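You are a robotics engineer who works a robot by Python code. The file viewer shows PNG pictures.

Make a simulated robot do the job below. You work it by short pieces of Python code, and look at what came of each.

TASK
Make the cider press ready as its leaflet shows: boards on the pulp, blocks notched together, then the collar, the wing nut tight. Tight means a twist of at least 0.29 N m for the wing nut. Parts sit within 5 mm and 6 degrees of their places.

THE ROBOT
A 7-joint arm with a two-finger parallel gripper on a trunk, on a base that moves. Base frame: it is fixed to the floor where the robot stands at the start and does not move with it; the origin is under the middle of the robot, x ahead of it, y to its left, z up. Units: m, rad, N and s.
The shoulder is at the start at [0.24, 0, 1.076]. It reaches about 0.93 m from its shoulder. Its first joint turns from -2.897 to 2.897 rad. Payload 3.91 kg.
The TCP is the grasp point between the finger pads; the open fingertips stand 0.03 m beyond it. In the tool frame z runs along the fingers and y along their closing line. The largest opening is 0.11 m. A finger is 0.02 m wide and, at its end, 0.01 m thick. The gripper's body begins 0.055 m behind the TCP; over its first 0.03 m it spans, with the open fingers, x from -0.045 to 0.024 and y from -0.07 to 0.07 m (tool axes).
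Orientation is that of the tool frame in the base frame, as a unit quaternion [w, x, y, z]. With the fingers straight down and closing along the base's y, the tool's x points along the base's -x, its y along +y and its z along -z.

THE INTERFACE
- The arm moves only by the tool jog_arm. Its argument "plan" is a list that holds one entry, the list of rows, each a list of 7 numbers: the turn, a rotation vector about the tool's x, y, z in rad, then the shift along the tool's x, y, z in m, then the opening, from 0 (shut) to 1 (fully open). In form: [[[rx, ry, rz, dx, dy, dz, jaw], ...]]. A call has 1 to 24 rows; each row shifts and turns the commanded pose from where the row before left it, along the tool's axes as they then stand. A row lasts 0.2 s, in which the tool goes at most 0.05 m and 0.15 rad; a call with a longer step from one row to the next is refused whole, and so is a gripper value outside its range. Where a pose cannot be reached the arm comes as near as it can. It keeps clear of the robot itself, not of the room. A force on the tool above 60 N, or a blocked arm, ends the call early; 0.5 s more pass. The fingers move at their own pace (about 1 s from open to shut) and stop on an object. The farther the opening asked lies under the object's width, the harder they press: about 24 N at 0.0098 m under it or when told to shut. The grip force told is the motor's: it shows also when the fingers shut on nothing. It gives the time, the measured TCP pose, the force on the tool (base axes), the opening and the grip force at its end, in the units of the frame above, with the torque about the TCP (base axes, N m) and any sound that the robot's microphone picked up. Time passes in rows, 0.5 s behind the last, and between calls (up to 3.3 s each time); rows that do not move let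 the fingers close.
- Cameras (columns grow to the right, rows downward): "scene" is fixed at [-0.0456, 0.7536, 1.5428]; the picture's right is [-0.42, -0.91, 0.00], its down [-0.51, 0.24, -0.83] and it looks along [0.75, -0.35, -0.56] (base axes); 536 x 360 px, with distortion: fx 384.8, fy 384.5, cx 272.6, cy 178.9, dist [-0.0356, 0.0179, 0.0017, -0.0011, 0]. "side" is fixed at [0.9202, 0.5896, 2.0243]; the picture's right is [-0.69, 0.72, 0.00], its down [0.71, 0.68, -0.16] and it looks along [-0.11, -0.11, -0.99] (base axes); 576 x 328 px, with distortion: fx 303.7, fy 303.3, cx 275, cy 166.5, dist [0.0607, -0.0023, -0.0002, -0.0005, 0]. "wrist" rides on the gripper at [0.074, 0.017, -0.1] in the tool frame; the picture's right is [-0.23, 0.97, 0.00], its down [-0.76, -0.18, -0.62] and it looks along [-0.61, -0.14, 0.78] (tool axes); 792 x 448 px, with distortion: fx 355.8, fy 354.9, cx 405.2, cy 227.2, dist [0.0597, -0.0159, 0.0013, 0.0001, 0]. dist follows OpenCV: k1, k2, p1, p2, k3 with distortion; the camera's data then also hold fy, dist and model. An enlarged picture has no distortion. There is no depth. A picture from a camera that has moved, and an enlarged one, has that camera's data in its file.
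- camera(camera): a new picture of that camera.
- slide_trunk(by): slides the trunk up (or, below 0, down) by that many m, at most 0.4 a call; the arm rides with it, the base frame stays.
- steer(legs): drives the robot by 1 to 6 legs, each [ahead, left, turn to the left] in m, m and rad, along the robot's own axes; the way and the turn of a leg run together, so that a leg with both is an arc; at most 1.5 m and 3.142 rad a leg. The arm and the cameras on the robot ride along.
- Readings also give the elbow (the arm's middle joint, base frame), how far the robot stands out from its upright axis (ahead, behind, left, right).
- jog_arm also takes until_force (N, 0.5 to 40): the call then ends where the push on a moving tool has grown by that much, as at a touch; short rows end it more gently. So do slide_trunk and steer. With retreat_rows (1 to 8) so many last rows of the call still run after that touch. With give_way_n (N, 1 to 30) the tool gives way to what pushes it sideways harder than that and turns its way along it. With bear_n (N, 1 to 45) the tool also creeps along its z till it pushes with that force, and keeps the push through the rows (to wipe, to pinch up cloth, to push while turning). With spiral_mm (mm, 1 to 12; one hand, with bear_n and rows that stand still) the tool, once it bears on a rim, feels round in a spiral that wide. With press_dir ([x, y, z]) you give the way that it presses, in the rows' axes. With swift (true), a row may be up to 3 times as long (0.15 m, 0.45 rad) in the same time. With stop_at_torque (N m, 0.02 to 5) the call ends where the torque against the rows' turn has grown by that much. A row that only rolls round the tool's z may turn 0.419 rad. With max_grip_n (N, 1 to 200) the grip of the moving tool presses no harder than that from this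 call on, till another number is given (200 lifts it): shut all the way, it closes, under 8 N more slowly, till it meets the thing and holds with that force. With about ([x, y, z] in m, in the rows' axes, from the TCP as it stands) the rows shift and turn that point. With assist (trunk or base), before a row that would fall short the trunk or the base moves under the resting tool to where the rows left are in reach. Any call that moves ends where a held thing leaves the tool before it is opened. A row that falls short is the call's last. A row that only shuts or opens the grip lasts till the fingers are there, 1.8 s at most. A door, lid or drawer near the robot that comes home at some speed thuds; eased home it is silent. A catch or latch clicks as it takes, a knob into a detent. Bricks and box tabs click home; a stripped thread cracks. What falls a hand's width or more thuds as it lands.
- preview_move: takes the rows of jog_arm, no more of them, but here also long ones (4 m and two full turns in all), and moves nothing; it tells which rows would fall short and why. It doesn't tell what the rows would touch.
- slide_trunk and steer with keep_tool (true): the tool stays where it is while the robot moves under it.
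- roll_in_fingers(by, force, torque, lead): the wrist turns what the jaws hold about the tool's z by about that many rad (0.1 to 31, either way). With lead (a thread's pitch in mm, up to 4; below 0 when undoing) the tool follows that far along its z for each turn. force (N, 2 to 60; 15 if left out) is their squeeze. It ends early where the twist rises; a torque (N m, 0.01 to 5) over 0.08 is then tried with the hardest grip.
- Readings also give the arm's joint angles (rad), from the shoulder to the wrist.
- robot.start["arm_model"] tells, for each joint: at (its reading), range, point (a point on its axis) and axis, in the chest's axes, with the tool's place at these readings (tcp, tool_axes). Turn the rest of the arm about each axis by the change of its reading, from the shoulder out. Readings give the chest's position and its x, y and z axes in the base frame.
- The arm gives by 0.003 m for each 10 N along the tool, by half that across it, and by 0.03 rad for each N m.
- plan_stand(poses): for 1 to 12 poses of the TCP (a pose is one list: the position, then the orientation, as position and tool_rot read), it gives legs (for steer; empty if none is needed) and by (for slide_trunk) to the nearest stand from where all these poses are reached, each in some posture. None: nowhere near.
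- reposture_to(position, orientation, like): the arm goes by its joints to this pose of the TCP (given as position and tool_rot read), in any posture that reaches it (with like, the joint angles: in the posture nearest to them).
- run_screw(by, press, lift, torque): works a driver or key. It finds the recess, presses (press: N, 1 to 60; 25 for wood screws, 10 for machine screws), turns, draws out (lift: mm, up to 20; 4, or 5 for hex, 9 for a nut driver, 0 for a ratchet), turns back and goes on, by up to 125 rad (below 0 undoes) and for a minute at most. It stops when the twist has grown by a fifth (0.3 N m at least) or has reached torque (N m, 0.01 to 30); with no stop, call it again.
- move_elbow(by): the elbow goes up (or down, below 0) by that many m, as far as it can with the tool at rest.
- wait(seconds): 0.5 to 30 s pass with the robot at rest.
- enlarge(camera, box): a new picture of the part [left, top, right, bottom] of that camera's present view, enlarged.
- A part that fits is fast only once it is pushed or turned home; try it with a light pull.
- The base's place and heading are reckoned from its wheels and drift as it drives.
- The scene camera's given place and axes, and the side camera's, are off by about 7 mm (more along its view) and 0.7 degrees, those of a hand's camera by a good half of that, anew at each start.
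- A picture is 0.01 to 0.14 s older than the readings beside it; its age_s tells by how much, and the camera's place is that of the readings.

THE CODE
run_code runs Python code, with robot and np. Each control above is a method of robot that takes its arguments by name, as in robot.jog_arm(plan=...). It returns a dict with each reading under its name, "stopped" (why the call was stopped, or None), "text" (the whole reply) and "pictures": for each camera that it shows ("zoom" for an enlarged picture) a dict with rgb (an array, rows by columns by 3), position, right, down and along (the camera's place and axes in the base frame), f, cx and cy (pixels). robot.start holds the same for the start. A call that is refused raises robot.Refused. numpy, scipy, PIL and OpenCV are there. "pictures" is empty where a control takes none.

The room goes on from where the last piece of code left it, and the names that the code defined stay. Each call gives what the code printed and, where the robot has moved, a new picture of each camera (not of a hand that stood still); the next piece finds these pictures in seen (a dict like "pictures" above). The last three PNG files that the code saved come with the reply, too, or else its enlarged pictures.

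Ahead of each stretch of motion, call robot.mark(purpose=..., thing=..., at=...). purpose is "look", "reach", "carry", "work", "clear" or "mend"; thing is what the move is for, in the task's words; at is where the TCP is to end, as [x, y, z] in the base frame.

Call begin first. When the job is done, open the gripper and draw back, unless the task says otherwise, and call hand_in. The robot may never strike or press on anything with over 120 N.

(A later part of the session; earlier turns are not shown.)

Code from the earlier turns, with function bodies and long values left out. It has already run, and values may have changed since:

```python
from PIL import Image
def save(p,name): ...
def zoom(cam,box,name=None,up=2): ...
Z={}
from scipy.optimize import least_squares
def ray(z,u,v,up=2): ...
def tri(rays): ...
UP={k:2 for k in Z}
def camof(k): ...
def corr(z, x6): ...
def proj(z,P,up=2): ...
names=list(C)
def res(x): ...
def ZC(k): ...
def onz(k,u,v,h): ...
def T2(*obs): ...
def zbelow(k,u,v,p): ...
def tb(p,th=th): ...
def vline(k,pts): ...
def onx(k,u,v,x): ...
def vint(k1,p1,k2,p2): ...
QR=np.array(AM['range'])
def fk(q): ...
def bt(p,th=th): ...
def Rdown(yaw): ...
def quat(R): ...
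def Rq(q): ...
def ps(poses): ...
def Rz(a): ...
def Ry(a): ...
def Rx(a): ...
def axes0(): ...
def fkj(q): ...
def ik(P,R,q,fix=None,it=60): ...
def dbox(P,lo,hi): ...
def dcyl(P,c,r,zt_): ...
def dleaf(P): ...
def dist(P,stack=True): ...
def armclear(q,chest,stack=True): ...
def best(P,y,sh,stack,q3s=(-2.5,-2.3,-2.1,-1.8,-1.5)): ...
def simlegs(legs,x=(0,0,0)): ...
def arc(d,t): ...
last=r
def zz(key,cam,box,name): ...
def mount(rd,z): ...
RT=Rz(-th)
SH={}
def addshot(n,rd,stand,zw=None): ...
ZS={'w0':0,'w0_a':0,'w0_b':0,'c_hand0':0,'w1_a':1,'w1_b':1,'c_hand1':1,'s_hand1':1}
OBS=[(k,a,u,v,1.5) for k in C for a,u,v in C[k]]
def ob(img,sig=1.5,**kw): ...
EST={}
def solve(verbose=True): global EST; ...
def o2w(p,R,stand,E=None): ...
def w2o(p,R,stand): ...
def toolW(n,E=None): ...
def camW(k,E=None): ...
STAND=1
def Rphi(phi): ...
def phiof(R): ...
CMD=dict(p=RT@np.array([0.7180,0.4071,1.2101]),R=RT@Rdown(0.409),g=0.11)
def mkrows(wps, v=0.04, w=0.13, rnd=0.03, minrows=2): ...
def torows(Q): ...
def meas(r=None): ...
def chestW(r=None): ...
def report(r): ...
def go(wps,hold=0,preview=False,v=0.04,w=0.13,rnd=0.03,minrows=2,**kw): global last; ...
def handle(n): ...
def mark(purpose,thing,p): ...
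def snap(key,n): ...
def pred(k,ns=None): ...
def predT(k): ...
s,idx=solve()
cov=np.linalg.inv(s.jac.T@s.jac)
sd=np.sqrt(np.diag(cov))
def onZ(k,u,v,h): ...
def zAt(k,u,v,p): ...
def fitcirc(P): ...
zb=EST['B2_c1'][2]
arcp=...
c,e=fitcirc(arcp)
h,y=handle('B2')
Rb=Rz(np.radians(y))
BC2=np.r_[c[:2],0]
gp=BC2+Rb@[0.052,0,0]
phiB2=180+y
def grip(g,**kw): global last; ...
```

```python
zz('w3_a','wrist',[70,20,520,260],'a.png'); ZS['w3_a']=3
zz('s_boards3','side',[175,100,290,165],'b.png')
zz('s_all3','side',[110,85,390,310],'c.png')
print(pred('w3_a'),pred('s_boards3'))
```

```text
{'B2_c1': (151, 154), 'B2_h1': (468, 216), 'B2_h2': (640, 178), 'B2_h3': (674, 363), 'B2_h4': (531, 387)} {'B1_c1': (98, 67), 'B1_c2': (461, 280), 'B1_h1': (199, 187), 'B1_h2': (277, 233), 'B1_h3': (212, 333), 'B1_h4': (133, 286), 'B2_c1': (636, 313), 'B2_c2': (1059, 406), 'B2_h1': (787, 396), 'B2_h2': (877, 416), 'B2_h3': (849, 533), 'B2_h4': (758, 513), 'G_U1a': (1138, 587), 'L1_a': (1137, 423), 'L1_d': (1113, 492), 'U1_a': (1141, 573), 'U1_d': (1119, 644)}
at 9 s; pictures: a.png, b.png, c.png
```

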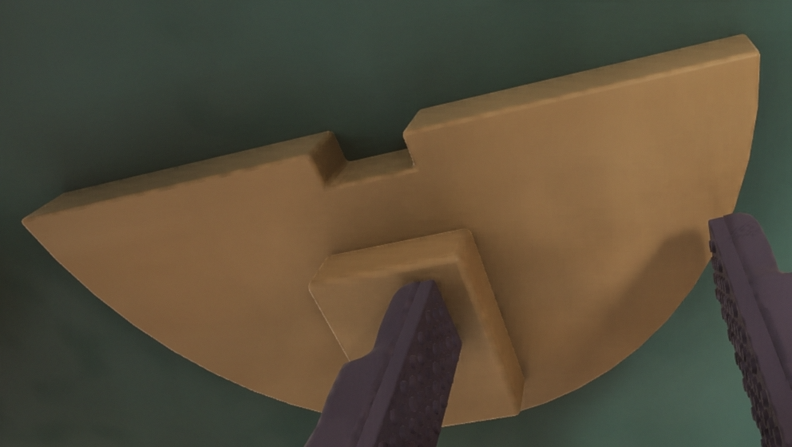

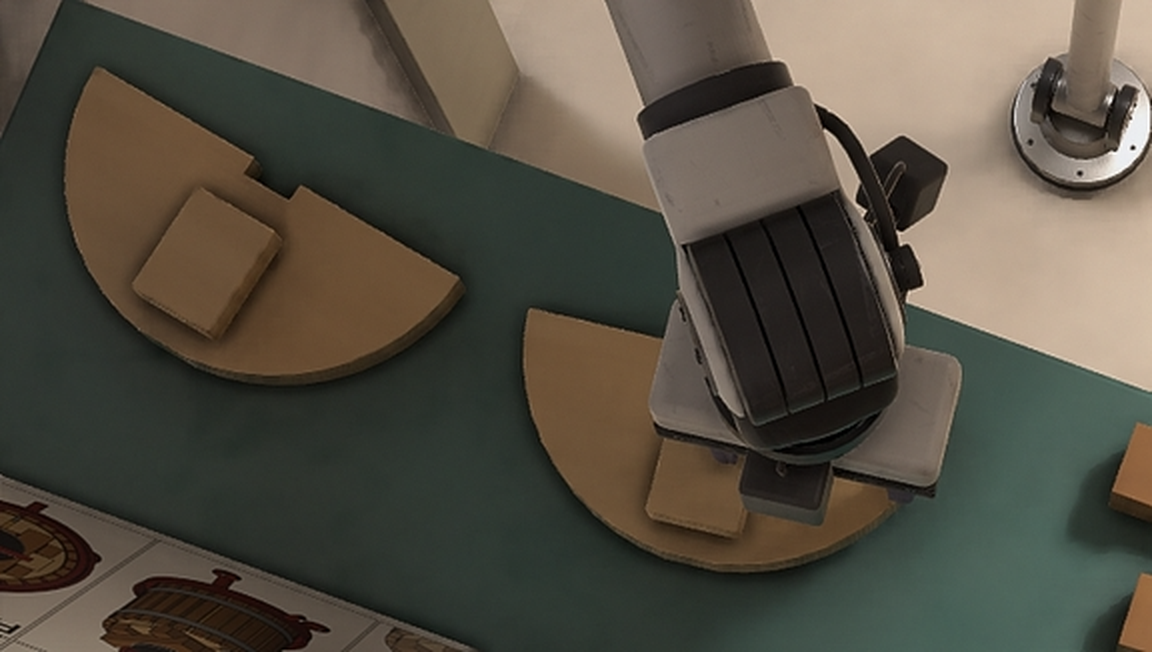

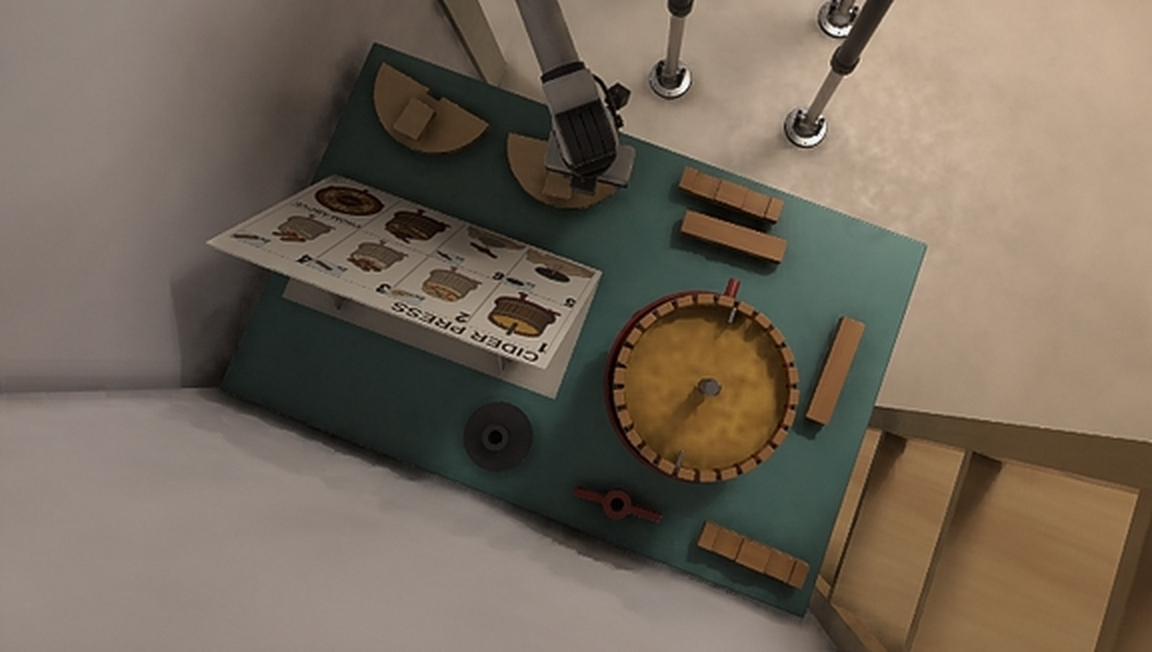

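```python
def fit2d(L,P):
    L=np.array(L)[:,:2];P=np.array(P)[:,:2]; a=L-L.mean(0);b=P-P.mean(0)
    t=np.arctan2((a[:,0]*b[:,1]-a[:,1]*b[:,0]).sum(),(a*b).sum()); R=Rz(t)[:2,:2]; c=P.mean(0)-R@L.mean(0)
    return np.r_[c,0],np.degrees(t),np.linalg.norm(L@R.T+c-P,axis=1).max()
BL={'c1':(0.0036,-0.0926),'c2':(0.0036,0.0926),'h1':(0.0286,-0.0195),'h2':(0.0286,0.0195),'h3':(0.0797,0.0195),'h4':(0.0797,-0.0195)}
f1=fit2d([BL[k] for k in('c1','c2','h1','h3')],[onZ('w3_a',20,220,0.7574),onZ('w3_a',760,54,0.7574),onZ('w3_a',308,287,0.7735),onZ('w3_a',519,414,0.7735)])
f2=fit2d([BL[k] for k in('c1','h3','h4')],[onZ('s_boards3',528,308,0.7574),onZ('s_boards3',736,532,0.7735),onZ('s_boards3',645,511,0.7735)])
print(f1,f2)
BC2=(f1[0]+f2[0])/2; y=(f1[1]+f2[1])/2; Rb=Rz(np.radians(y)); gp=BC2+Rb@[0.052,0,0]; gp[2]=0.7902; phiB2=180+y
def cw(): return o2w(CMD['p'],CMD['R'],STAND)[0]
def cphi(): return CMD['phi']+np.degrees(EST.get(('st',STAND),np.zeros(3))[2])
mark('mend','first board',gp)
p=cw()
go([((p[0],p[1],0.823),cphi(),0.064),((gp[0],gp[1],0.818),phiB2,0.064)],v=0.02,rnd=0.005)
snap('w4',4); addshot(4,last,1,Z['w4'])
def bpts(c,y,z0=0.74):
    return {k:np.r_[(np.array(c)+Rz(np.radians(y))@[*l,0])[:2],z0+(0.0174 if k[0]=='c' else 0.0335)] for k,l in BL.items()}
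print({k:proj(camW('w4'),v,1)[0].round() for k,v in bpts(BC2,y).items()})
```

```text
(array([ 0.8009, -0.0375,  0.    ]), np.float64(6.640528128544819), np.float64(0.00056237535693313)) (array([ 0.802 , -0.0386,  0.    ]), np.float64(6.819882853086542), np.float64(0.00032905021340475134))
t 10.7 p [ 0.8526 -0.0312  0.8181] cmd [ 0.8531 -0.032   0.818 ] phi -173.06 z [-0.002   0.0003 -1.    ] 
  F [ 0.139  -1.6943  0.3   ] T [-0.004  -0.0092  0.01  ] grip 0.0642 0.1 
  q [1.607, 1.435, -1.89, 2.135, -1.861, 1.381, -2.691] elbow [ 0.5427 -0.1947  1.1032] chest z 1.1616 stopped None ["joints allow a turn about the tool's z of: [5.934, -0.349]"]
{'c1': array([171.,  89.]), 'c2': array([611., -26.]), 'h1': array([342., 122.]), 'h2': array([431., 102.]), 'h3': array([449., 200.]), 'h4': array([375., 214.])}
at 11 s; pictures: scene, wrist, side
```

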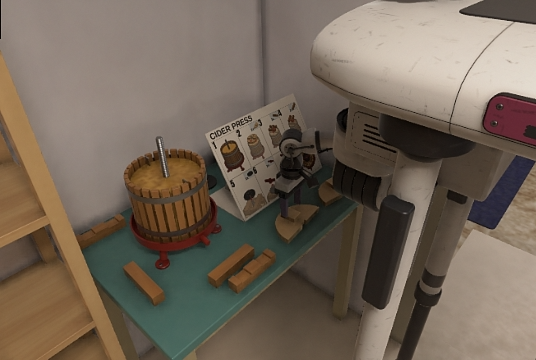

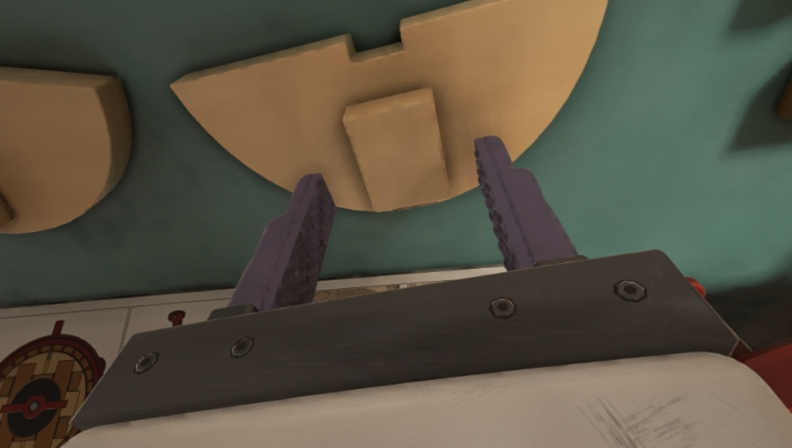

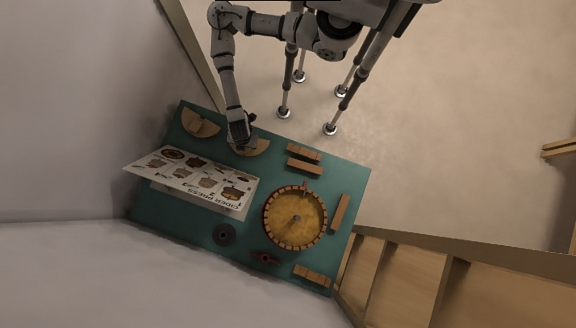

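```python
mark('reach','first board',gp)
go([(gp,phiB2,0.064)],v=0.01,until_force=8)
if not last['stopped'] and abs(last['contact_force'][2])<3: grip(0)
zz('w5_a','wrist',[130,0,660,280],'a.png'); ZS['w5_a']=5; addshot(5,last,1,Z['w5_a'])
print({k:proj(camW('w5_a'),v,1)[0].round() for k,v in bpts(BC2,y).items()})
```

```text
t 12.3 p [ 0.8531 -0.0323  0.7914] cmd [ 0.8531 -0.032   0.7902] phi -172.92 z [-0.002   0.0003 -1.    ] 
  F [ 0.   0.  -0.3] T [ 0.0012 -0.0223  0.02  ] grip 0.0642 0.1 
  q [1.599, 1.407, -1.944, 2.1, -1.909, 1.342, -2.697] elbow [ 0.5487 -0.1894  1.0895] chest z 1.1616 stopped None ["joints allow a turn about the tool's z of: [6.109, -0.349]"]
t 13.5 p [ 0.8531 -0.0323  0.7915] cmd [ 0.8531 -0.032   0.7902] phi -173.39 z [ 0.  0. -1.] 
  F [-0.4068  0.067   0.8   ] T [-0.1077  0.003  -0.07  ] grip 0.0395 24.3 
  q [1.599, 1.407, -1.944, 2.101, -1.909, 1.342, -2.69] elbow [ 0.5487 -0.1894  1.0895] chest z 1.1616 stopped None ['mean force: [-0.04, 0.14, 0.12]', "joints allow a turn about the tool's z of: [6.109, -0.349]"]
{'c1': array([ 12., 169.]), 'c2': array([776., -30.]), 'h1': array([303., 224.]), 'h2': array([461., 188.]), 'h3': array([491., 352.]), 'h4': array([363., 375.])}
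at 14 s; pictures: scene, wrist, side, a.png
```

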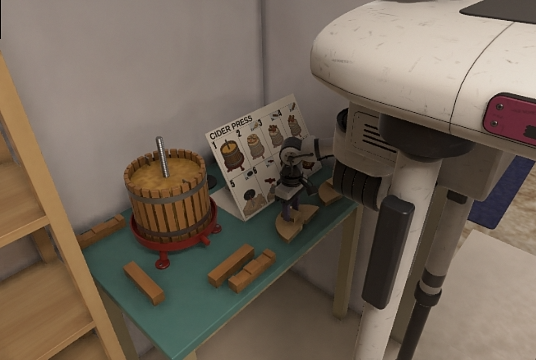

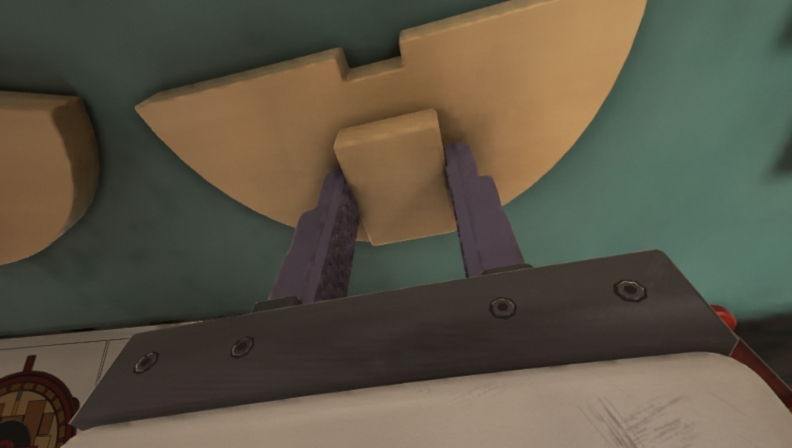

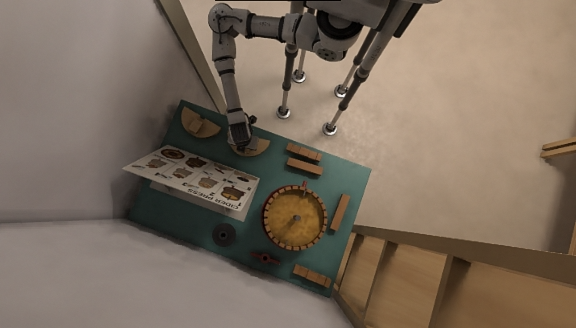

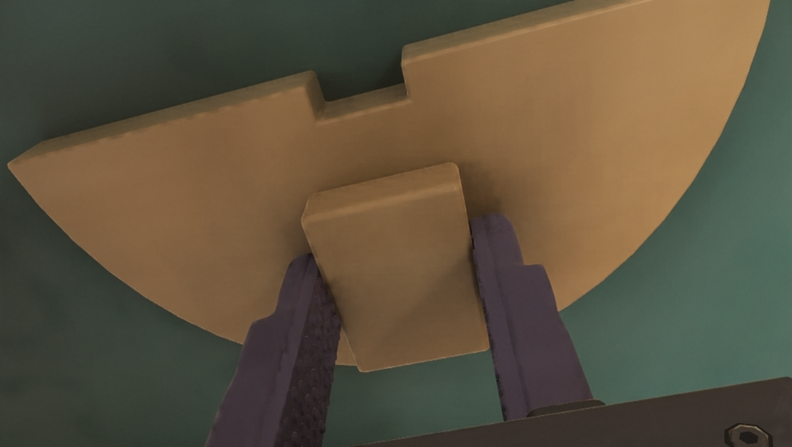

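```python
f1=fit2d([BL[k] for k in('c1','h1','h2','h3','h4')]+[(0.012,-0.012),(0.012,0.012)],[onZ('w5_a',6,165,0.7574),onZ('w5_a',301,220,0.7735),onZ('w5_a',461,183,0.7735),onZ('w5_a',490,350,0.7735),onZ('w5_a',361,374,0.7735),onZ('w5_a',317,122,0.7574),onZ('w5_a',410,98,0.7574)])
tp,tR=toolW(5); print(f1,phiof(tR)); inh=tR.T@(f1[0]+[0,0,0.74]-tp); print('board centre in hand',inh)
ROD=EST['rod'].copy(); d=EST['rib2']-EST['rib1']; PY=np.degrees(np.arctan2(d[1],d[0])); print(PY)
ph=90+PY; tgt=np.r_[ROD[:2],0.9663]-Rphi(ph)@inh; print(tgt)
p=cw()
wp=[((p[0],p[1],0.85),cphi(),0),((0.89,0.07,1.14),125,0),((tgt[0],tgt[1],1.147),ph,0)]
Q=go(wp,preview=True)
mark('carry','first board',tgt)
go(wp)
snap('w6',6); addshot(6,last,1,Z['w6']); print(pred('w6',['rod','rib1','rib2']))
zz('c_hand6','scene',[125,85,245,165],'a.png'); ZS['c_hand6']=6; print(predT('c_hand6'))
zz('s_hand6','side',[245,178,341,256],'b.png'); ZS['s_hand6']=6; print(predT('s_hand6'))
```

```text
(array([ 0.8004, -0.0384,  0.    ]), np.float64(6.703314327347378), np.float64(0.0006163702764620412)) -173.29315480491113
board centre in hand [0.0531 0.     0.0515]
-0.5229525372894878
[1.0629 0.1967 1.0178]
18 rows; every row is in reach
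t 17.4 p [1.0636 0.1964 1.1459] cmd [1.0629 0.1967 1.147 ] phi 89.50 z [ 0.0055 -0.0012 -1.    ] 
  F [-0.1067 -0.4986 -1.7   ] T [-0.0079 -0.0184  0.04  ] grip 0.0395 24.1 
  q [0.735, 1.939, -1.464, 1.504, -1.213, 1.691, -0.756] elbow [ 0.7961 -0.0375  1.2927] chest z 1.161 stopped None ["joints allow a turn about the tool's z of: [3.84, -2.269]"]
{'rod': (367, 24), 'rib1': (259, 27)}
{'T_s1': (221, -28), 'T_s2': (263, -10), 'T_s3': (371, 35), 'T_s4': (417, 54), 'T_b1': (358, -72), 'T_b2': (401, -55), 'T_b3': (510, -12), 'T_b4': (556, 6), 'F_pp': (371, 293), 'F_pm': (452, 333), 'F_mp': (428, 271), 'F_mm': (509, 309)}
{'T_s1': (504, 445), 'T_s2': (527, 382), 'T_s3': (583, 230), 'T_s4': (606, 169), 'T_b1': (368, 393), 'T_b2': (392, 330), 'T_b3': (449, 179), 'T_b4': (472, 118), 'F_pp': (486, 347), 'F_pm': (526, 240), 'F_mp': (433, 326), 'F_mm': (473, 220)}
at 17 s; pictures: scene, wrist, side, a.png, b.png
```

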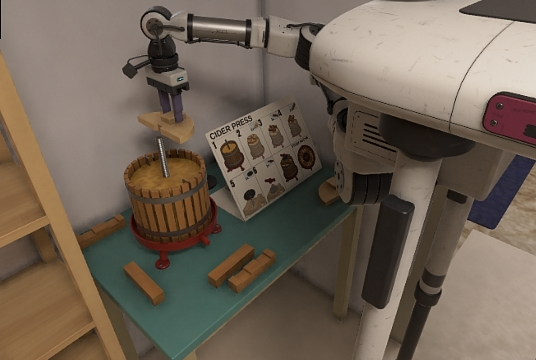

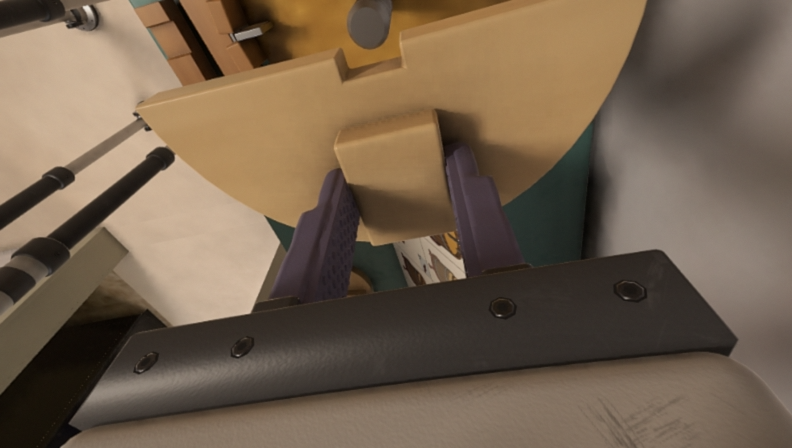

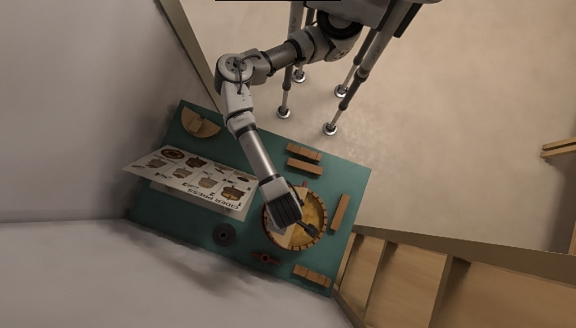

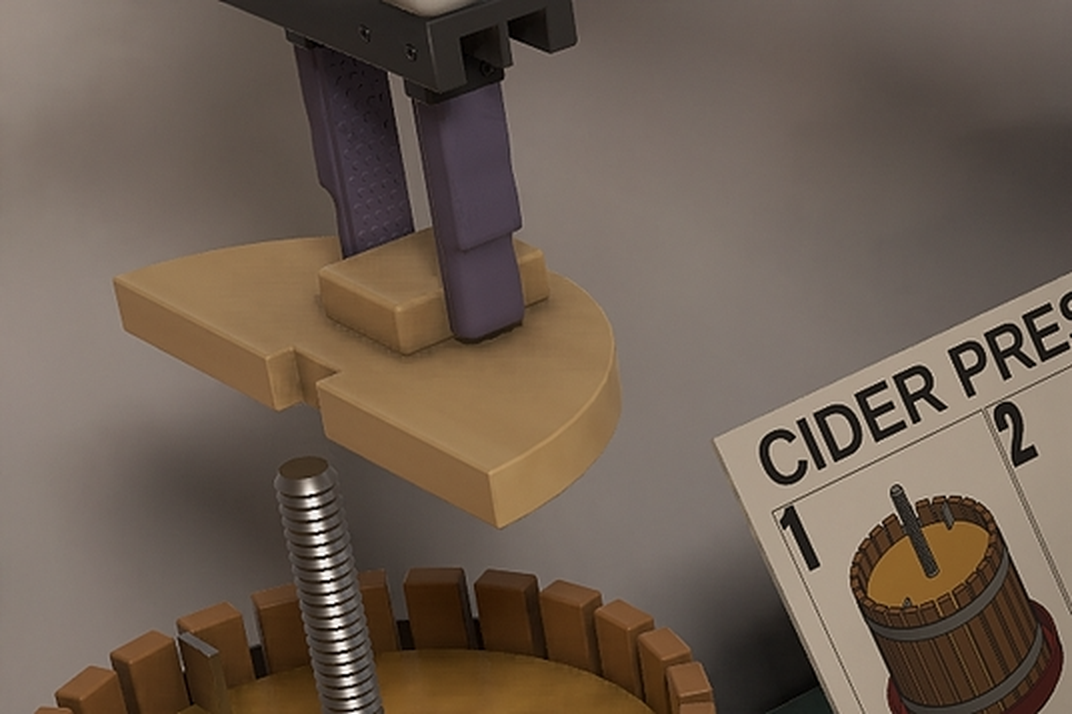

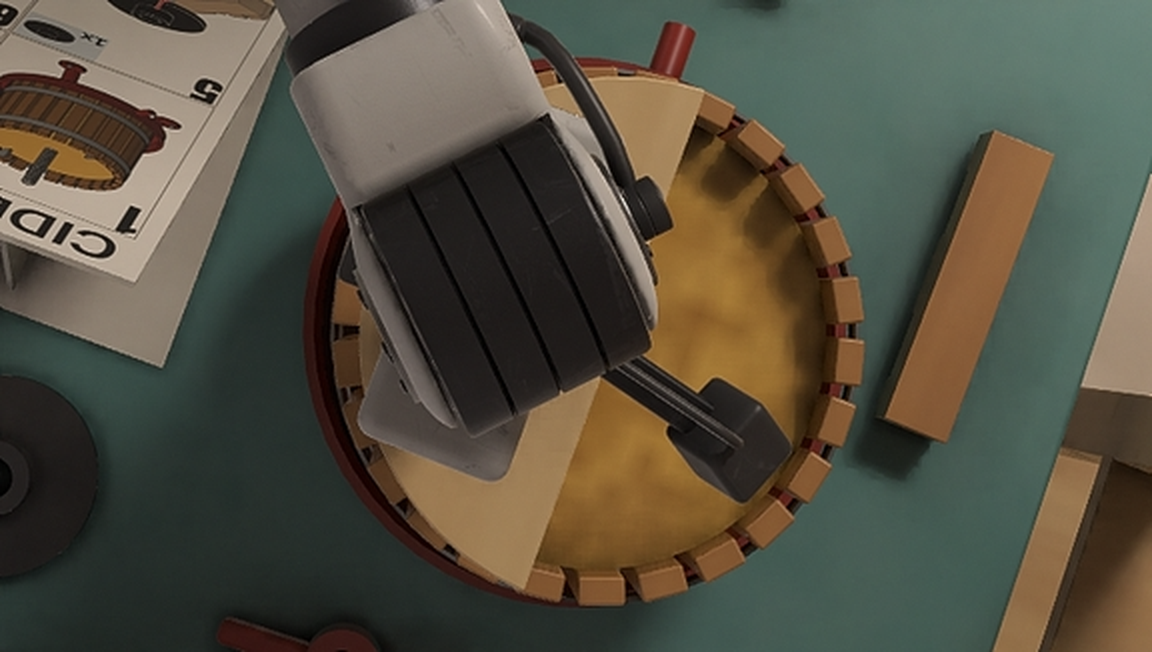

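```python
zz('w6_a','wrist',[200,0,440,110],'a.png'); ZS['w6_a']=6; print(pred('w6_a',['rod','rib1']))
def TW(*obs):
    p,e=tri([ray(camW(a),u,w,UP[a]) for a,u,w in obs]); return p,round(max(e)*1000,2)
c1=TW(('s_hand6',703,88),('c_hand6',491,473)); c2=TW(('s_hand6',527,590),('c_hand6',113,279)); print(c1,c2,(c1[0]+c2[0])/2,ROD,EST['rib1'],EST['rib2'])
print(pred('c_hand6',['rod','rib2']))
Image.fromarray(Z['s_press']['rgb']).crop((130,20,430,320)).resize((1200,1200),Image.LANCZOS).save('b.png')
```

```text
{'rod': (550, 77), 'rib1': (196, 93)}
(array([0.9714, 0.2477, 1.1128]), np.float64(0.23)) (array([1.1564, 0.2476, 1.1132]), np.float64(0.71)) [1.0639 0.2476 1.113 ] [1.0634 0.2498 1.0834] [0.9849 0.2506 0.99  ] [1.1421 0.2492 0.99  ]
{'rod': (305, 467), 'rib2': (214, 653)}
at 17 s; pictures: a.png, b.png
```

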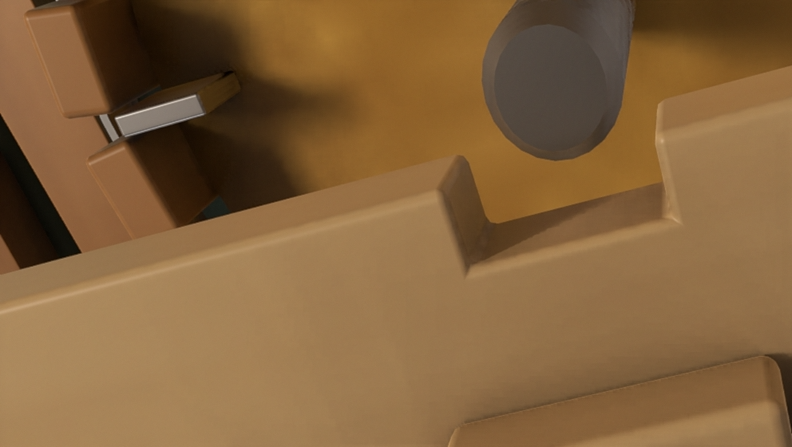

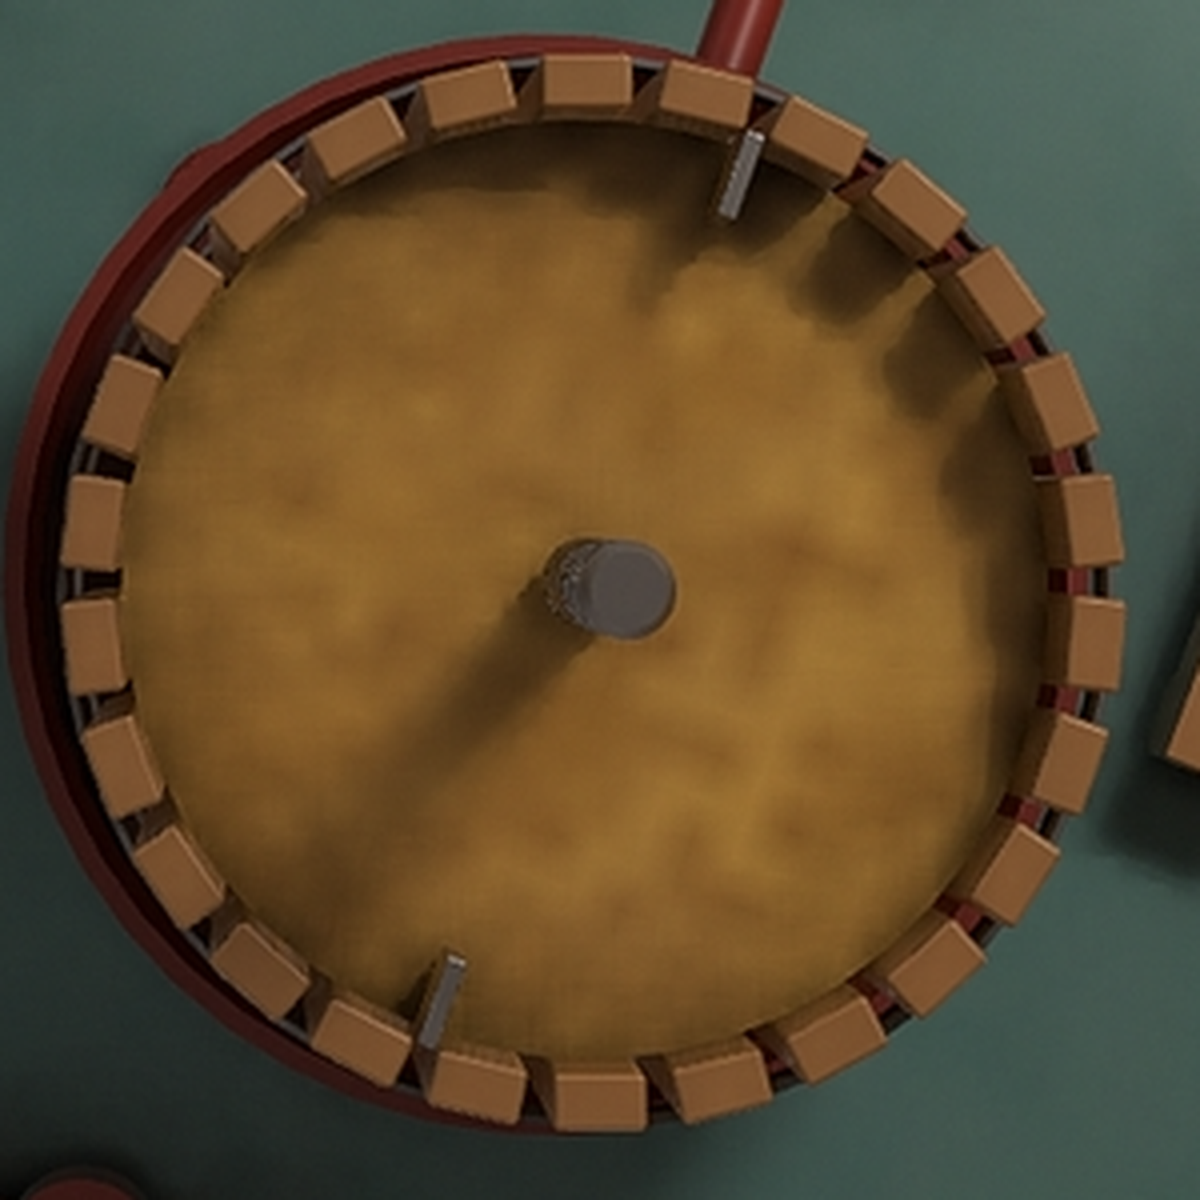

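```python
ob('w6_a',2,rod=(550,81),rib1=(200,103))
ob('c_hand6',1.5,T_s3=(365,34),T_s4=(411,52),H6_c1=(491,473),H6_c2=(113,279),H6_h1=(397,309),H6_h2=(318,269),rod=(304,467))
ob('s_hand6',1.5,H6_c1=(703,88),H6_c2=(527,590))
ob('w6',1.5,H6_c1=(134,107),H6_h1=(333,146),H6_h2=(438,122))
s,idx=solve()
for k in ['rod','rib1','rib2','H6_c1','H6_c2','H6_h1','H6_h2','G_U1a','U1_a','U1_b']: print(k,EST[k])
tp,tR=toolW(6); print(tp,phiof(tR),[tR.T@(EST[k]-tp) for k in ['H6_c1','H6_c2','H6_h1','H6_h2']])
# stave top centres from above
st=[(586,80),(706,92),(820,137),(918,207),(1000,298),(1060,403),(1090,521),(1096,641),(1068,760),(1015,868),(942,960),(833,1035),(722,1080),(600,1100),(475,1089),(356,1047),(258,975),(180,883),(120,772),(92,647),(92,523),(122,405),(178,299),(258,208),(357,137),(468,95)]
for zz_ in(0.988,0.992): print(fitcirc([onZ('s_press',(u+0.5)/2-0.5+260,(v+0.5)/2-0.5+40,zz_) for u,v in st]))
```

```text
rms 0.5809773702842059 [(3.5, 'B2_h1', 'w1_a'), (2.3, 'B1_h3', 'w1_a'), (2.2, 'B2_h2', 'w1_a'), (2.2, 'B1_h4', 'w1_a'), (1.8, 'B2_h3', 'w1_a'), (1.8, 'B1_h2', 'w1_a')]
cam0 [-0.0036  0.0022  0.0008  0.0031 -0.0018  0.0031]
cam1 [-0.0017 -0.01    0.0077  0.0005 -0.0088  0.0143]
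cam2 [-0.0013  0.0014  0.0026  0.0022  0.001  -0.0065]
scr [ 0.0229  0.0458  0.0252 -0.0642]
('st', 0) [-0.  0. -0.]
('st', 1) [-0.0029 -0.0036 -0.005 ]
('sh', 0) [ 0.0003 -0.001   0.0001 -0.      0.0001  0.0004]
('sh', 1) [-0.0009 -0.0003 -0.0002 -0.0003 -0.0005 -0.001 ]
('sh', 2) [-0.0009  0.0006  0.0003  0.0002 -0.      0.0001]
('sh', 3) [ 0.  0. -0.  0. -0. -0.]
('sh', 4) [-0. -0.  0. -0.  0. -0.]
('sh', 5) [ 0. -0. -0.  0.  0.  0.]
('sh', 6) [ 0.0002  0.0004 -0.0009  0.      0.0005  0.0003]
rod [1.0627 0.2494 1.0831]
rib1 [0.9843 0.2494 0.9897]
rib2 [1.1412 0.2485 0.9897]
H6_c1 [0.9711 0.247  1.1122]
H6_c2 [1.1556 0.2468 1.1128]
H6_h1 [1.0441 0.2216 1.1285]
H6_h2 [1.0834 0.2209 1.1284]
G_U1a [0.8355 0.1541 0.7398]
U1_a [0.8355 0.1539 0.7714]
U1_b [0.8277 0.3028 0.7714]
[1.0632 0.1967 1.1462] 89.5540728605698 [array([ 0.0497, -0.0927,  0.0333]), array([0.051 , 0.0918, 0.0339]), array([ 0.0249, -0.0194,  0.0176]), array([0.0245, 0.0199, 0.0179])]
(array([1.0629, 0.2488, 0.1006]), np.float64(0.0011861281539892743))
(array([1.063 , 0.2485, 0.1002]), np.float64(0.001181537483586334))
at 17 s; pictures: none, as the robot has not moved
```

```python
PC=np.array([1.0628,0.2490]); PY=-0.35
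p=cw()+[-0.0006,-0.0011,0]; ph=cphi()-0.1
mark('carry','first board',(p[0],p[1],1.017))
go([((p[0],p[1],1.135),ph,0),((p[0],p[1],1.052),ph,0)],v=0.025,rnd=0.003)
if np.linalg.norm(last['contact_force'])<4:
    go([((p[0],p[1],1.0145),ph,0)],v=0.004,until_force=4)
zz('c_p7','scene',[115,130,220,215],'a.png')
zz('s_p7','side',[250,178,346,256],'b.png')
```

```text
t 19.1 p [1.0615 0.1956 1.0514] cmd [1.0618 0.1954 1.052 ] phi 89.59 z [ 0.0055 -0.0012 -1.    ] 
  F [ 0.1166 -0.4862 -1.1   ] T [-0.0327  0.0251  0.01  ] grip 0.0395 23.7 
  q [0.756, 1.822, -1.571, 1.614, -1.325, 1.557, -0.712] elbow [ 0.8054 -0.0494  1.2512] chest z 1.161 stopped None ["joints allow a turn about the tool's z of: [3.84, -2.269]"]
t 22.0 p [1.0601 0.1951 1.0153] cmd [1.0618 0.1954 1.0145] phi 89.17 z [ 0.  0. -1.] 
  F [ 0.1439 -0.1712 -0.9   ] T [ 0.0265  0.0866 -0.03  ] grip 0.0395 24.0 
  q [0.759, 1.78, -1.616, 1.637, -1.365, 1.511, -0.695] elbow [ 0.8045 -0.0548  1.2332] chest z 1.161 stopped None ["joints allow a turn about the tool's z of: [3.84, -2.269]"]
at 22 s; pictures: scene, wrist, side, a.png, b.png
```

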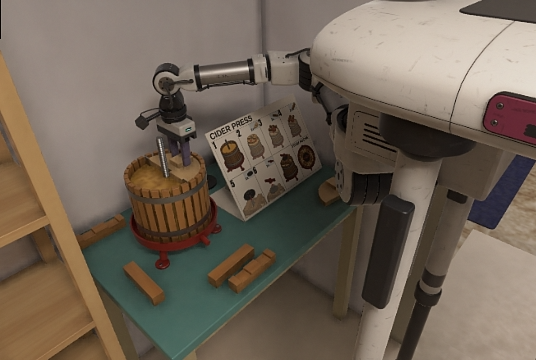

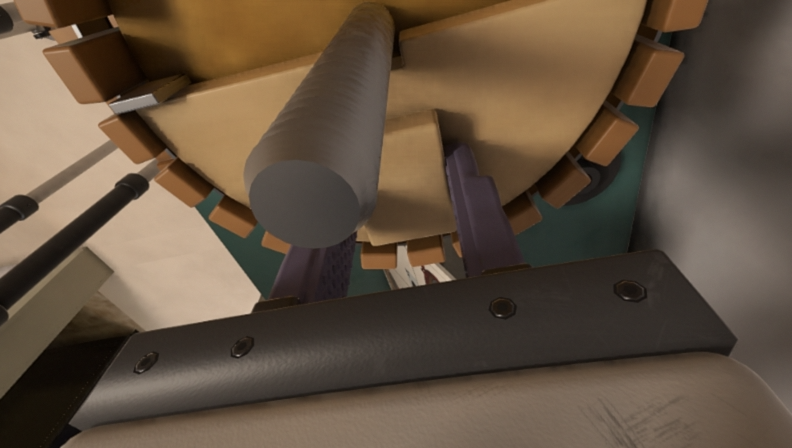

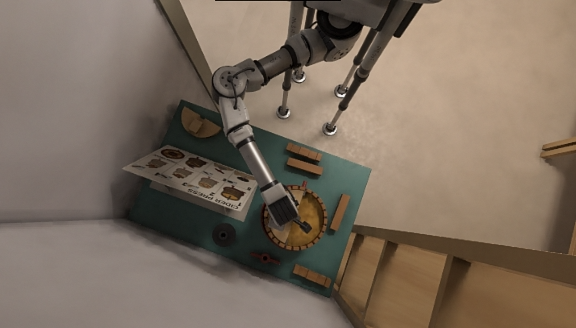

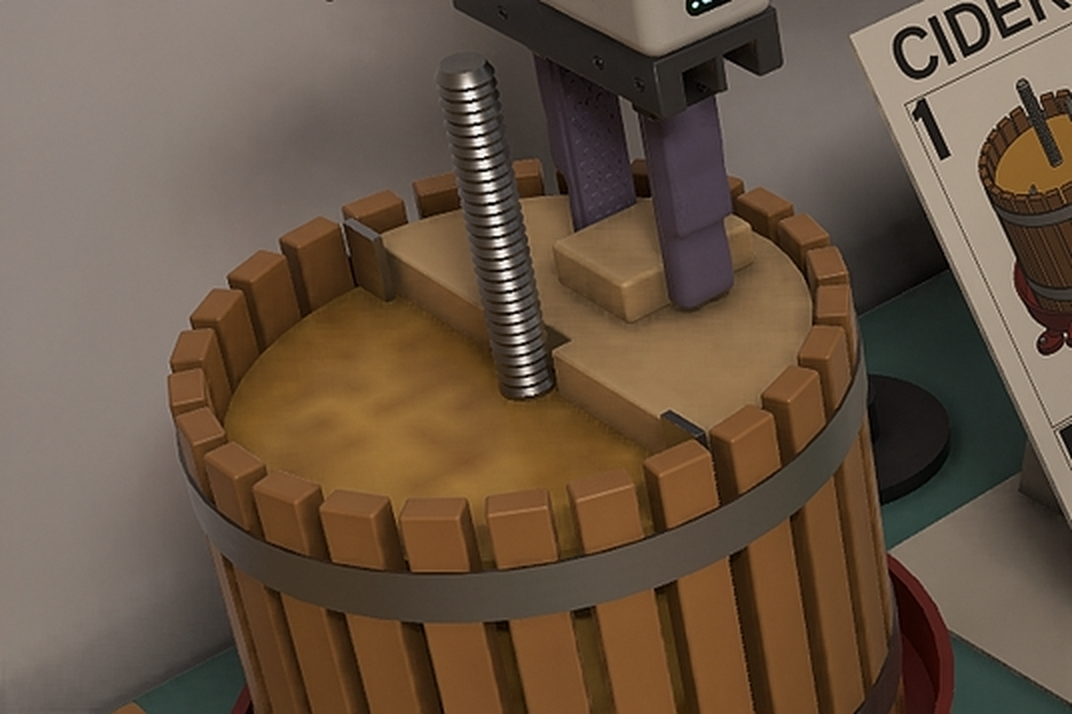

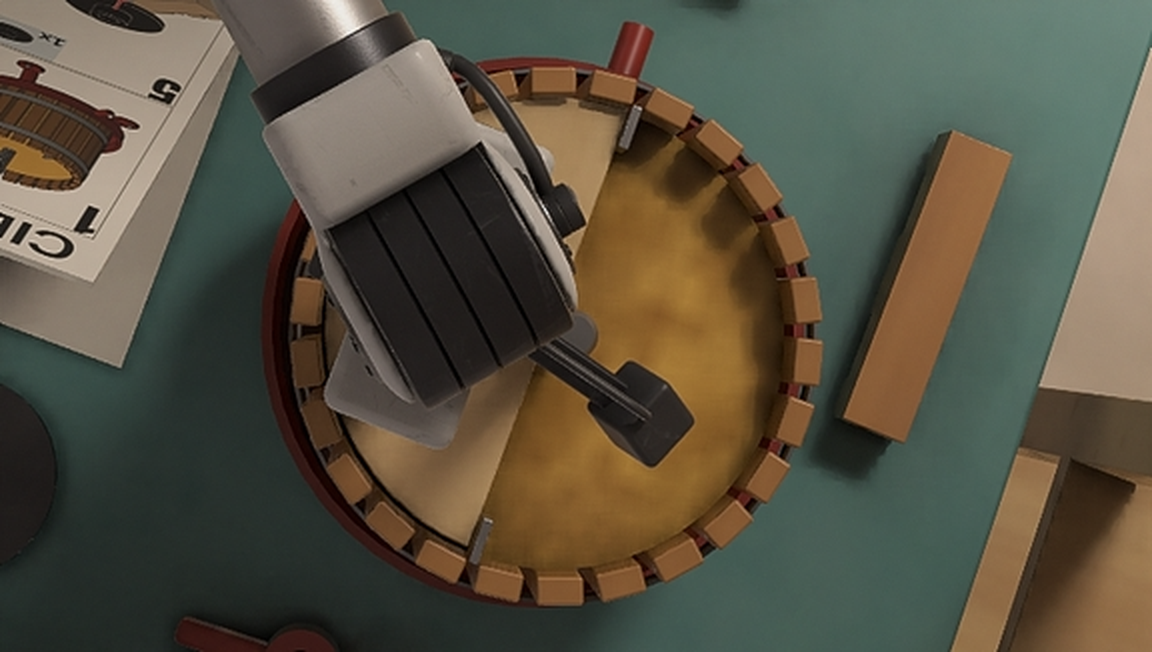

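```python
snap('w7',7); addshot(7,last,1,Z['w7']); tp,tR=toolW(7)
print('rod in tool',tR.T@(onZ('w7',304,203,EST['rod'][2])-tp),pred('w7',['rod','rib1']))
def resync():
    r=last; CMD['p']=RT@np.array(r['position']); 
p=cw()
go([((p[0]+0.0005,p[1],1.0095),cphi(),0)],v=0.002,until_force=2.5,hold=3)
```

```text
rod in tool [ 0.0541  0.0019 -0.0679] {'rod': (307, 203), 'rib1': (154, 96)}
t 23.0 p [1.0603 0.1952 1.0155] cmd [1.0623 0.1954 1.0095] phi 89.17 z [ 0.0011 -0.0017 -1.    ] 
  F [ 0.97   -0.5284 -1.2   ] T [-0.004  -0.0092  0.01  ] grip 0.0395 23.9 
  q [0.757, 1.78, -1.616, 1.637, -1.365, 1.513, -0.695] elbow [ 0.8064 -0.053   1.2366] chest z 1.1609 stopped stopped in row 2: the force on the tool changed by as much as was asked; the commanded pose now lies on the row's line, as far along as the tool got ["joints allow a turn about the tool's z of: [3.84, -2.269]", "stopped in row 2: the force on the tool changed by as much as was asked; the commanded pose now lies on the row's line, as far along as the tool got"]
STOPPED: commanded pose unknown
at 23 s; pictures: scene, wrist, side
```

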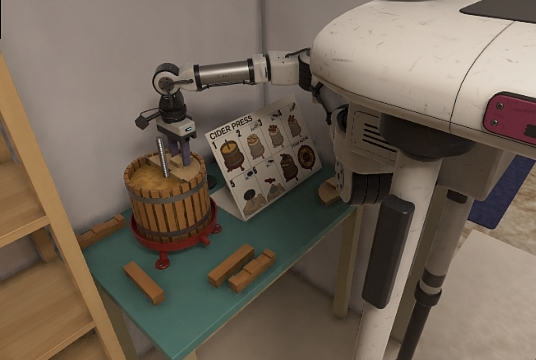

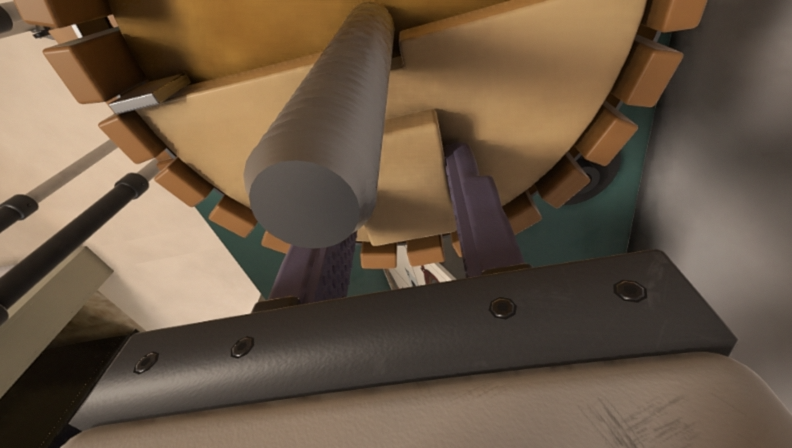

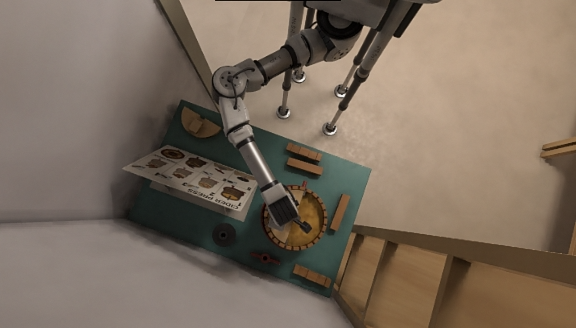

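```python
CMD['p']=w2o((1.0618,0.1954,1.0143),np.eye(3),STAND)[0]
go([((1.0630,0.1956,1.0128),cphi(),0)],v=0.002,hold=3)
snap('w8',8); addshot(8,last,1,Z['w8'])
```

```text
t 24.2 p [1.0621 0.1971 1.0156] cmd [1.063  0.1956 1.0128] phi 89.59 z [ 0.  0. -1.] 
  F [-1.1634 -2.4386  2.9   ] T [0.0566 0.03   0.15  ] grip 0.0395 23.6 
  q [0.752, 1.778, -1.618, 1.628, -1.367, 1.513, -0.703] elbow [ 0.8026 -0.0509  1.2324] chest z 1.1611 stopped None ['mean force: [-0.41, -3.07, 2.03]', "joints allow a turn about the tool's z of: [3.84, -2.269]"]
at 24 s; pictures: scene, wrist, side
```

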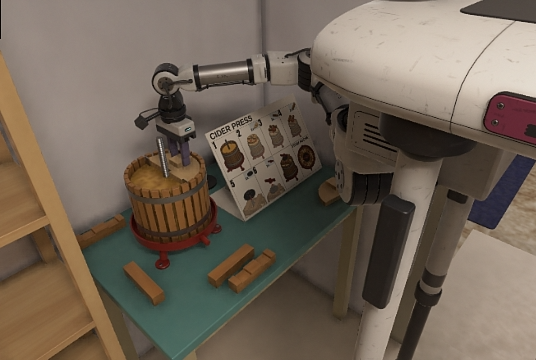

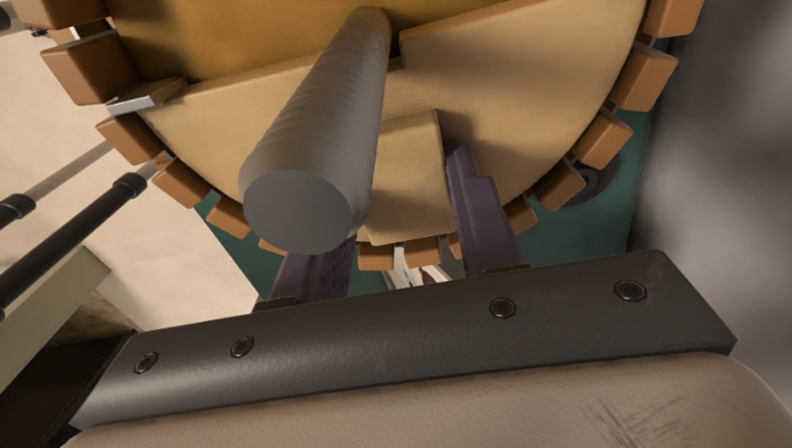

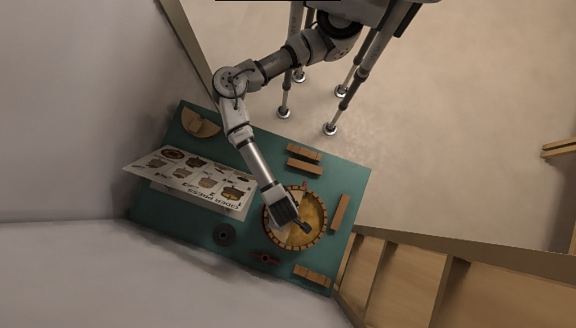

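```python
def swivel(q):
    p,R,pts,J=fkj(np.array(q)); n=pts[5]-pts[1]; n/=np.linalg.norm(n); e=pts[3]-pts[1]; e-=n*(e@n)
    up=np.array([0,0,1.])-n*n[2]; up/=np.linalg.norm(up); rt=np.cross(n,up)
    return np.degrees(np.arctan2(e@up,e@rt))
for q in [[1.33,1.742,-0.873,2.173,-0.986,2.009,-2.101],[1.59,1.468,-1.817,2.278,-1.806,1.452,-2.564],[1.574,1.401,-1.957,2.227,-1.967,1.391,-2.55],[1.599,1.407,-1.944,2.1,-1.909,1.342,-2.697],[0.735,1.939,-1.464,1.504,-1.213,1.691,-0.756],[0.752,1.778,-1.618,1.628,-1.367,1.513,-0.703]]: print(round(swivel(q),1),end=' ')
def iksw(P,R,q,sw):
    q=np.array(q,float)
    for _ in range(12):
        q,ok=ik(P,R,q); e=sw-swivel(q)
        if abs(e)<0.3: break
        N=np.linalg.svd(fkj(q)[3])[2][-1]; g=(swivel(q+N*1e-3)-swivel(q))/1e-3
        q=q+N*np.clip(e/g,-0.2,0.2); q[:6]=np.clip(q[:6],QR[:6,0],QR[:6,1])
    return ik(P,R,q)
def dleaf(P):
    A=np.array([0.958,0.75]);B=np.array([1.109,1.011]);d=B-A
    t=np.clip(((P[...,[0,2]]-A)@d)/(d@d),0,1); e=np.linalg.norm(P[...,[0,2]]-A-t[...,None]*d,axis=-1)
    return np.hypot(e,np.maximum(np.maximum(P[...,1]-0.072,-0.35-P[...,1]),0))
def vintW(k1,p1,k2,p2):
    o1,d1=ray(camW(k1),*p1);o2,d2=ray(camW(k2),*p2)
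    t=np.linalg.solve(np.c_[d1[:2],-d2[:2]],o2[:2]-o1[:2]); return o1+d1*t[0]
print('\ncorner',vintW('s_corner',(0,353),'c_corner',(449,0)),vintW('s_corner',(830,329),'c_corner',(467,660)),'post',vintW('s_all',(729,448),'c_all',(248,712)))
STACKZ=0.99
def dist(P,stack=True):
    return {'press':min(dcyl(P,PC,0.108,0.992).min(),dcyl(P,PC,0.13,0.83).min()),'stack':dcyl(P,PC,0.09,STACKZ).min(),'rod':dcyl(P,PC,0.009,1.084).min(),'leaf':dleaf(P).min(),'back':(1.314-P[...,0]).min(),'right':dbox(P,[0.5,-0.53,0],[2,-0.385,3]).min(),'shelf':dbox(P,[0.99,0.528,0],[2,2,3]).min()}
def boxpts(lo,hi,n=5): return np.array(np.meshgrid(*[np.linspace(a,b,n) for a,b in zip(lo,hi)])).reshape(3,-1).T
def check(Q,held=None,sw=None,q=None,ch=None,gw=None):
    cp,cR=ch or chestW(); q=np.array(last['joint angles'] if q is None else q); sw=swivel(q) if sw is None else sw; worst={}
    for i,k in enumerate(Q):
        P,R=o2w(k[:3],Rphi(k[3]),STAND); q,ok=iksw(cR.T@(P-cp),cR.T@R,q,sw); pts=fkj(q)[2]@cR.T+cp; L=np.linspace(0,1,15)[:,None]; g=(gw or max(k[4],0.03))/2
        parts={'upper':(pts[1]+(pts[3]-pts[1])*L,0.065),'elb':(pts[3]+(pts[4]-pts[3])*L,0.06),'fore':(pts[4]+(pts[5]-pts[4])*L,0.04),'wrist':(pts[5]+(P-R[:,2]*0.1-pts[5])*L,0.042),
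          'cam':(P+np.array([[0.08,0.018,-0.108],[0.088,0.02,-0.118]])@R.T,0.021),'body':(P+np.r_[boxpts([-0.024,-0.054,-0.1],[0.024,0.054,-0.055],7),boxpts([-0.045,-0.015,-0.1],[-0.024,0.015,-0.06],3)]@R.T,0),
          'fing':(P+np.r_[boxpts([-0.01,g,-0.055],[0.01,g+0.012,0.03],3),boxpts([-0.01,-g-0.012,-0.055],[0.01,-g,0.03],3)]@R.T,0)}
        if held is not None: parts['held']=(P+held@R.T,0)
        for n,(pp,r_) in parts.items():
            d=dist(pp); kk=min(d,key=d.get)
            if n not in worst or d[kk]-r_<worst[n][0]: worst[n]=(round(float(d[kk]-r_),3),kk,i)
        if not ok or abs(q[6])>2.95: print('row',i,'ik',ok,q)
    print(worst,'\nend q',q); return q
BC1,y1,e=fit2d([BL[k] for k in BL],[EST['B1_'+k] for k in BL]); print(BC1,y1,e)
gp=BC1+Rz(np.radians(y1))@[0.064,0,0]; gp[2]=0.7902
p=cw()
wp=[((p[0],p[1],1.085),cphi(),0.064),((0.93,0.08,1.07),55,0.064),((gp[0],gp[1],0.88),y1,0.064),((gp[0],gp[1],0.825),y1,0.064)]
g0=CMD['g'];CMD['g']=0.064;Q=go(wp,preview=True);CMD['g']=g0; check(Q)
```

```text
-10.8 0.5 0.8 2.3 10.6 10.5 
corner [ 1.3112 -0.4046  1.2928] [ 1.3116 -0.4055  0.6907] post [0.9946 0.5342 0.6211]
[ 0.7939 -0.2524  0.    ] -10.41259639180919 0.0007167855968954781
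20 rows; every row is in reach
{'upper': (0.12, 'right', 16), 'elb': (0.081, 'right', 18), 'fore': (0.081, 'right', 18), 'wrist': (0.018, 'rod', 0), 'cam': (0.033, 'rod', 0), 'body': (0.021, 'rod', 0), 'fing': (0.003, 'press', 0)} 
end q [ 1.6703  1.5325 -1.869   1.5765 -1.6128  1.2734  0.0949]
at 24 s; pictures: scene, wrist, side
```

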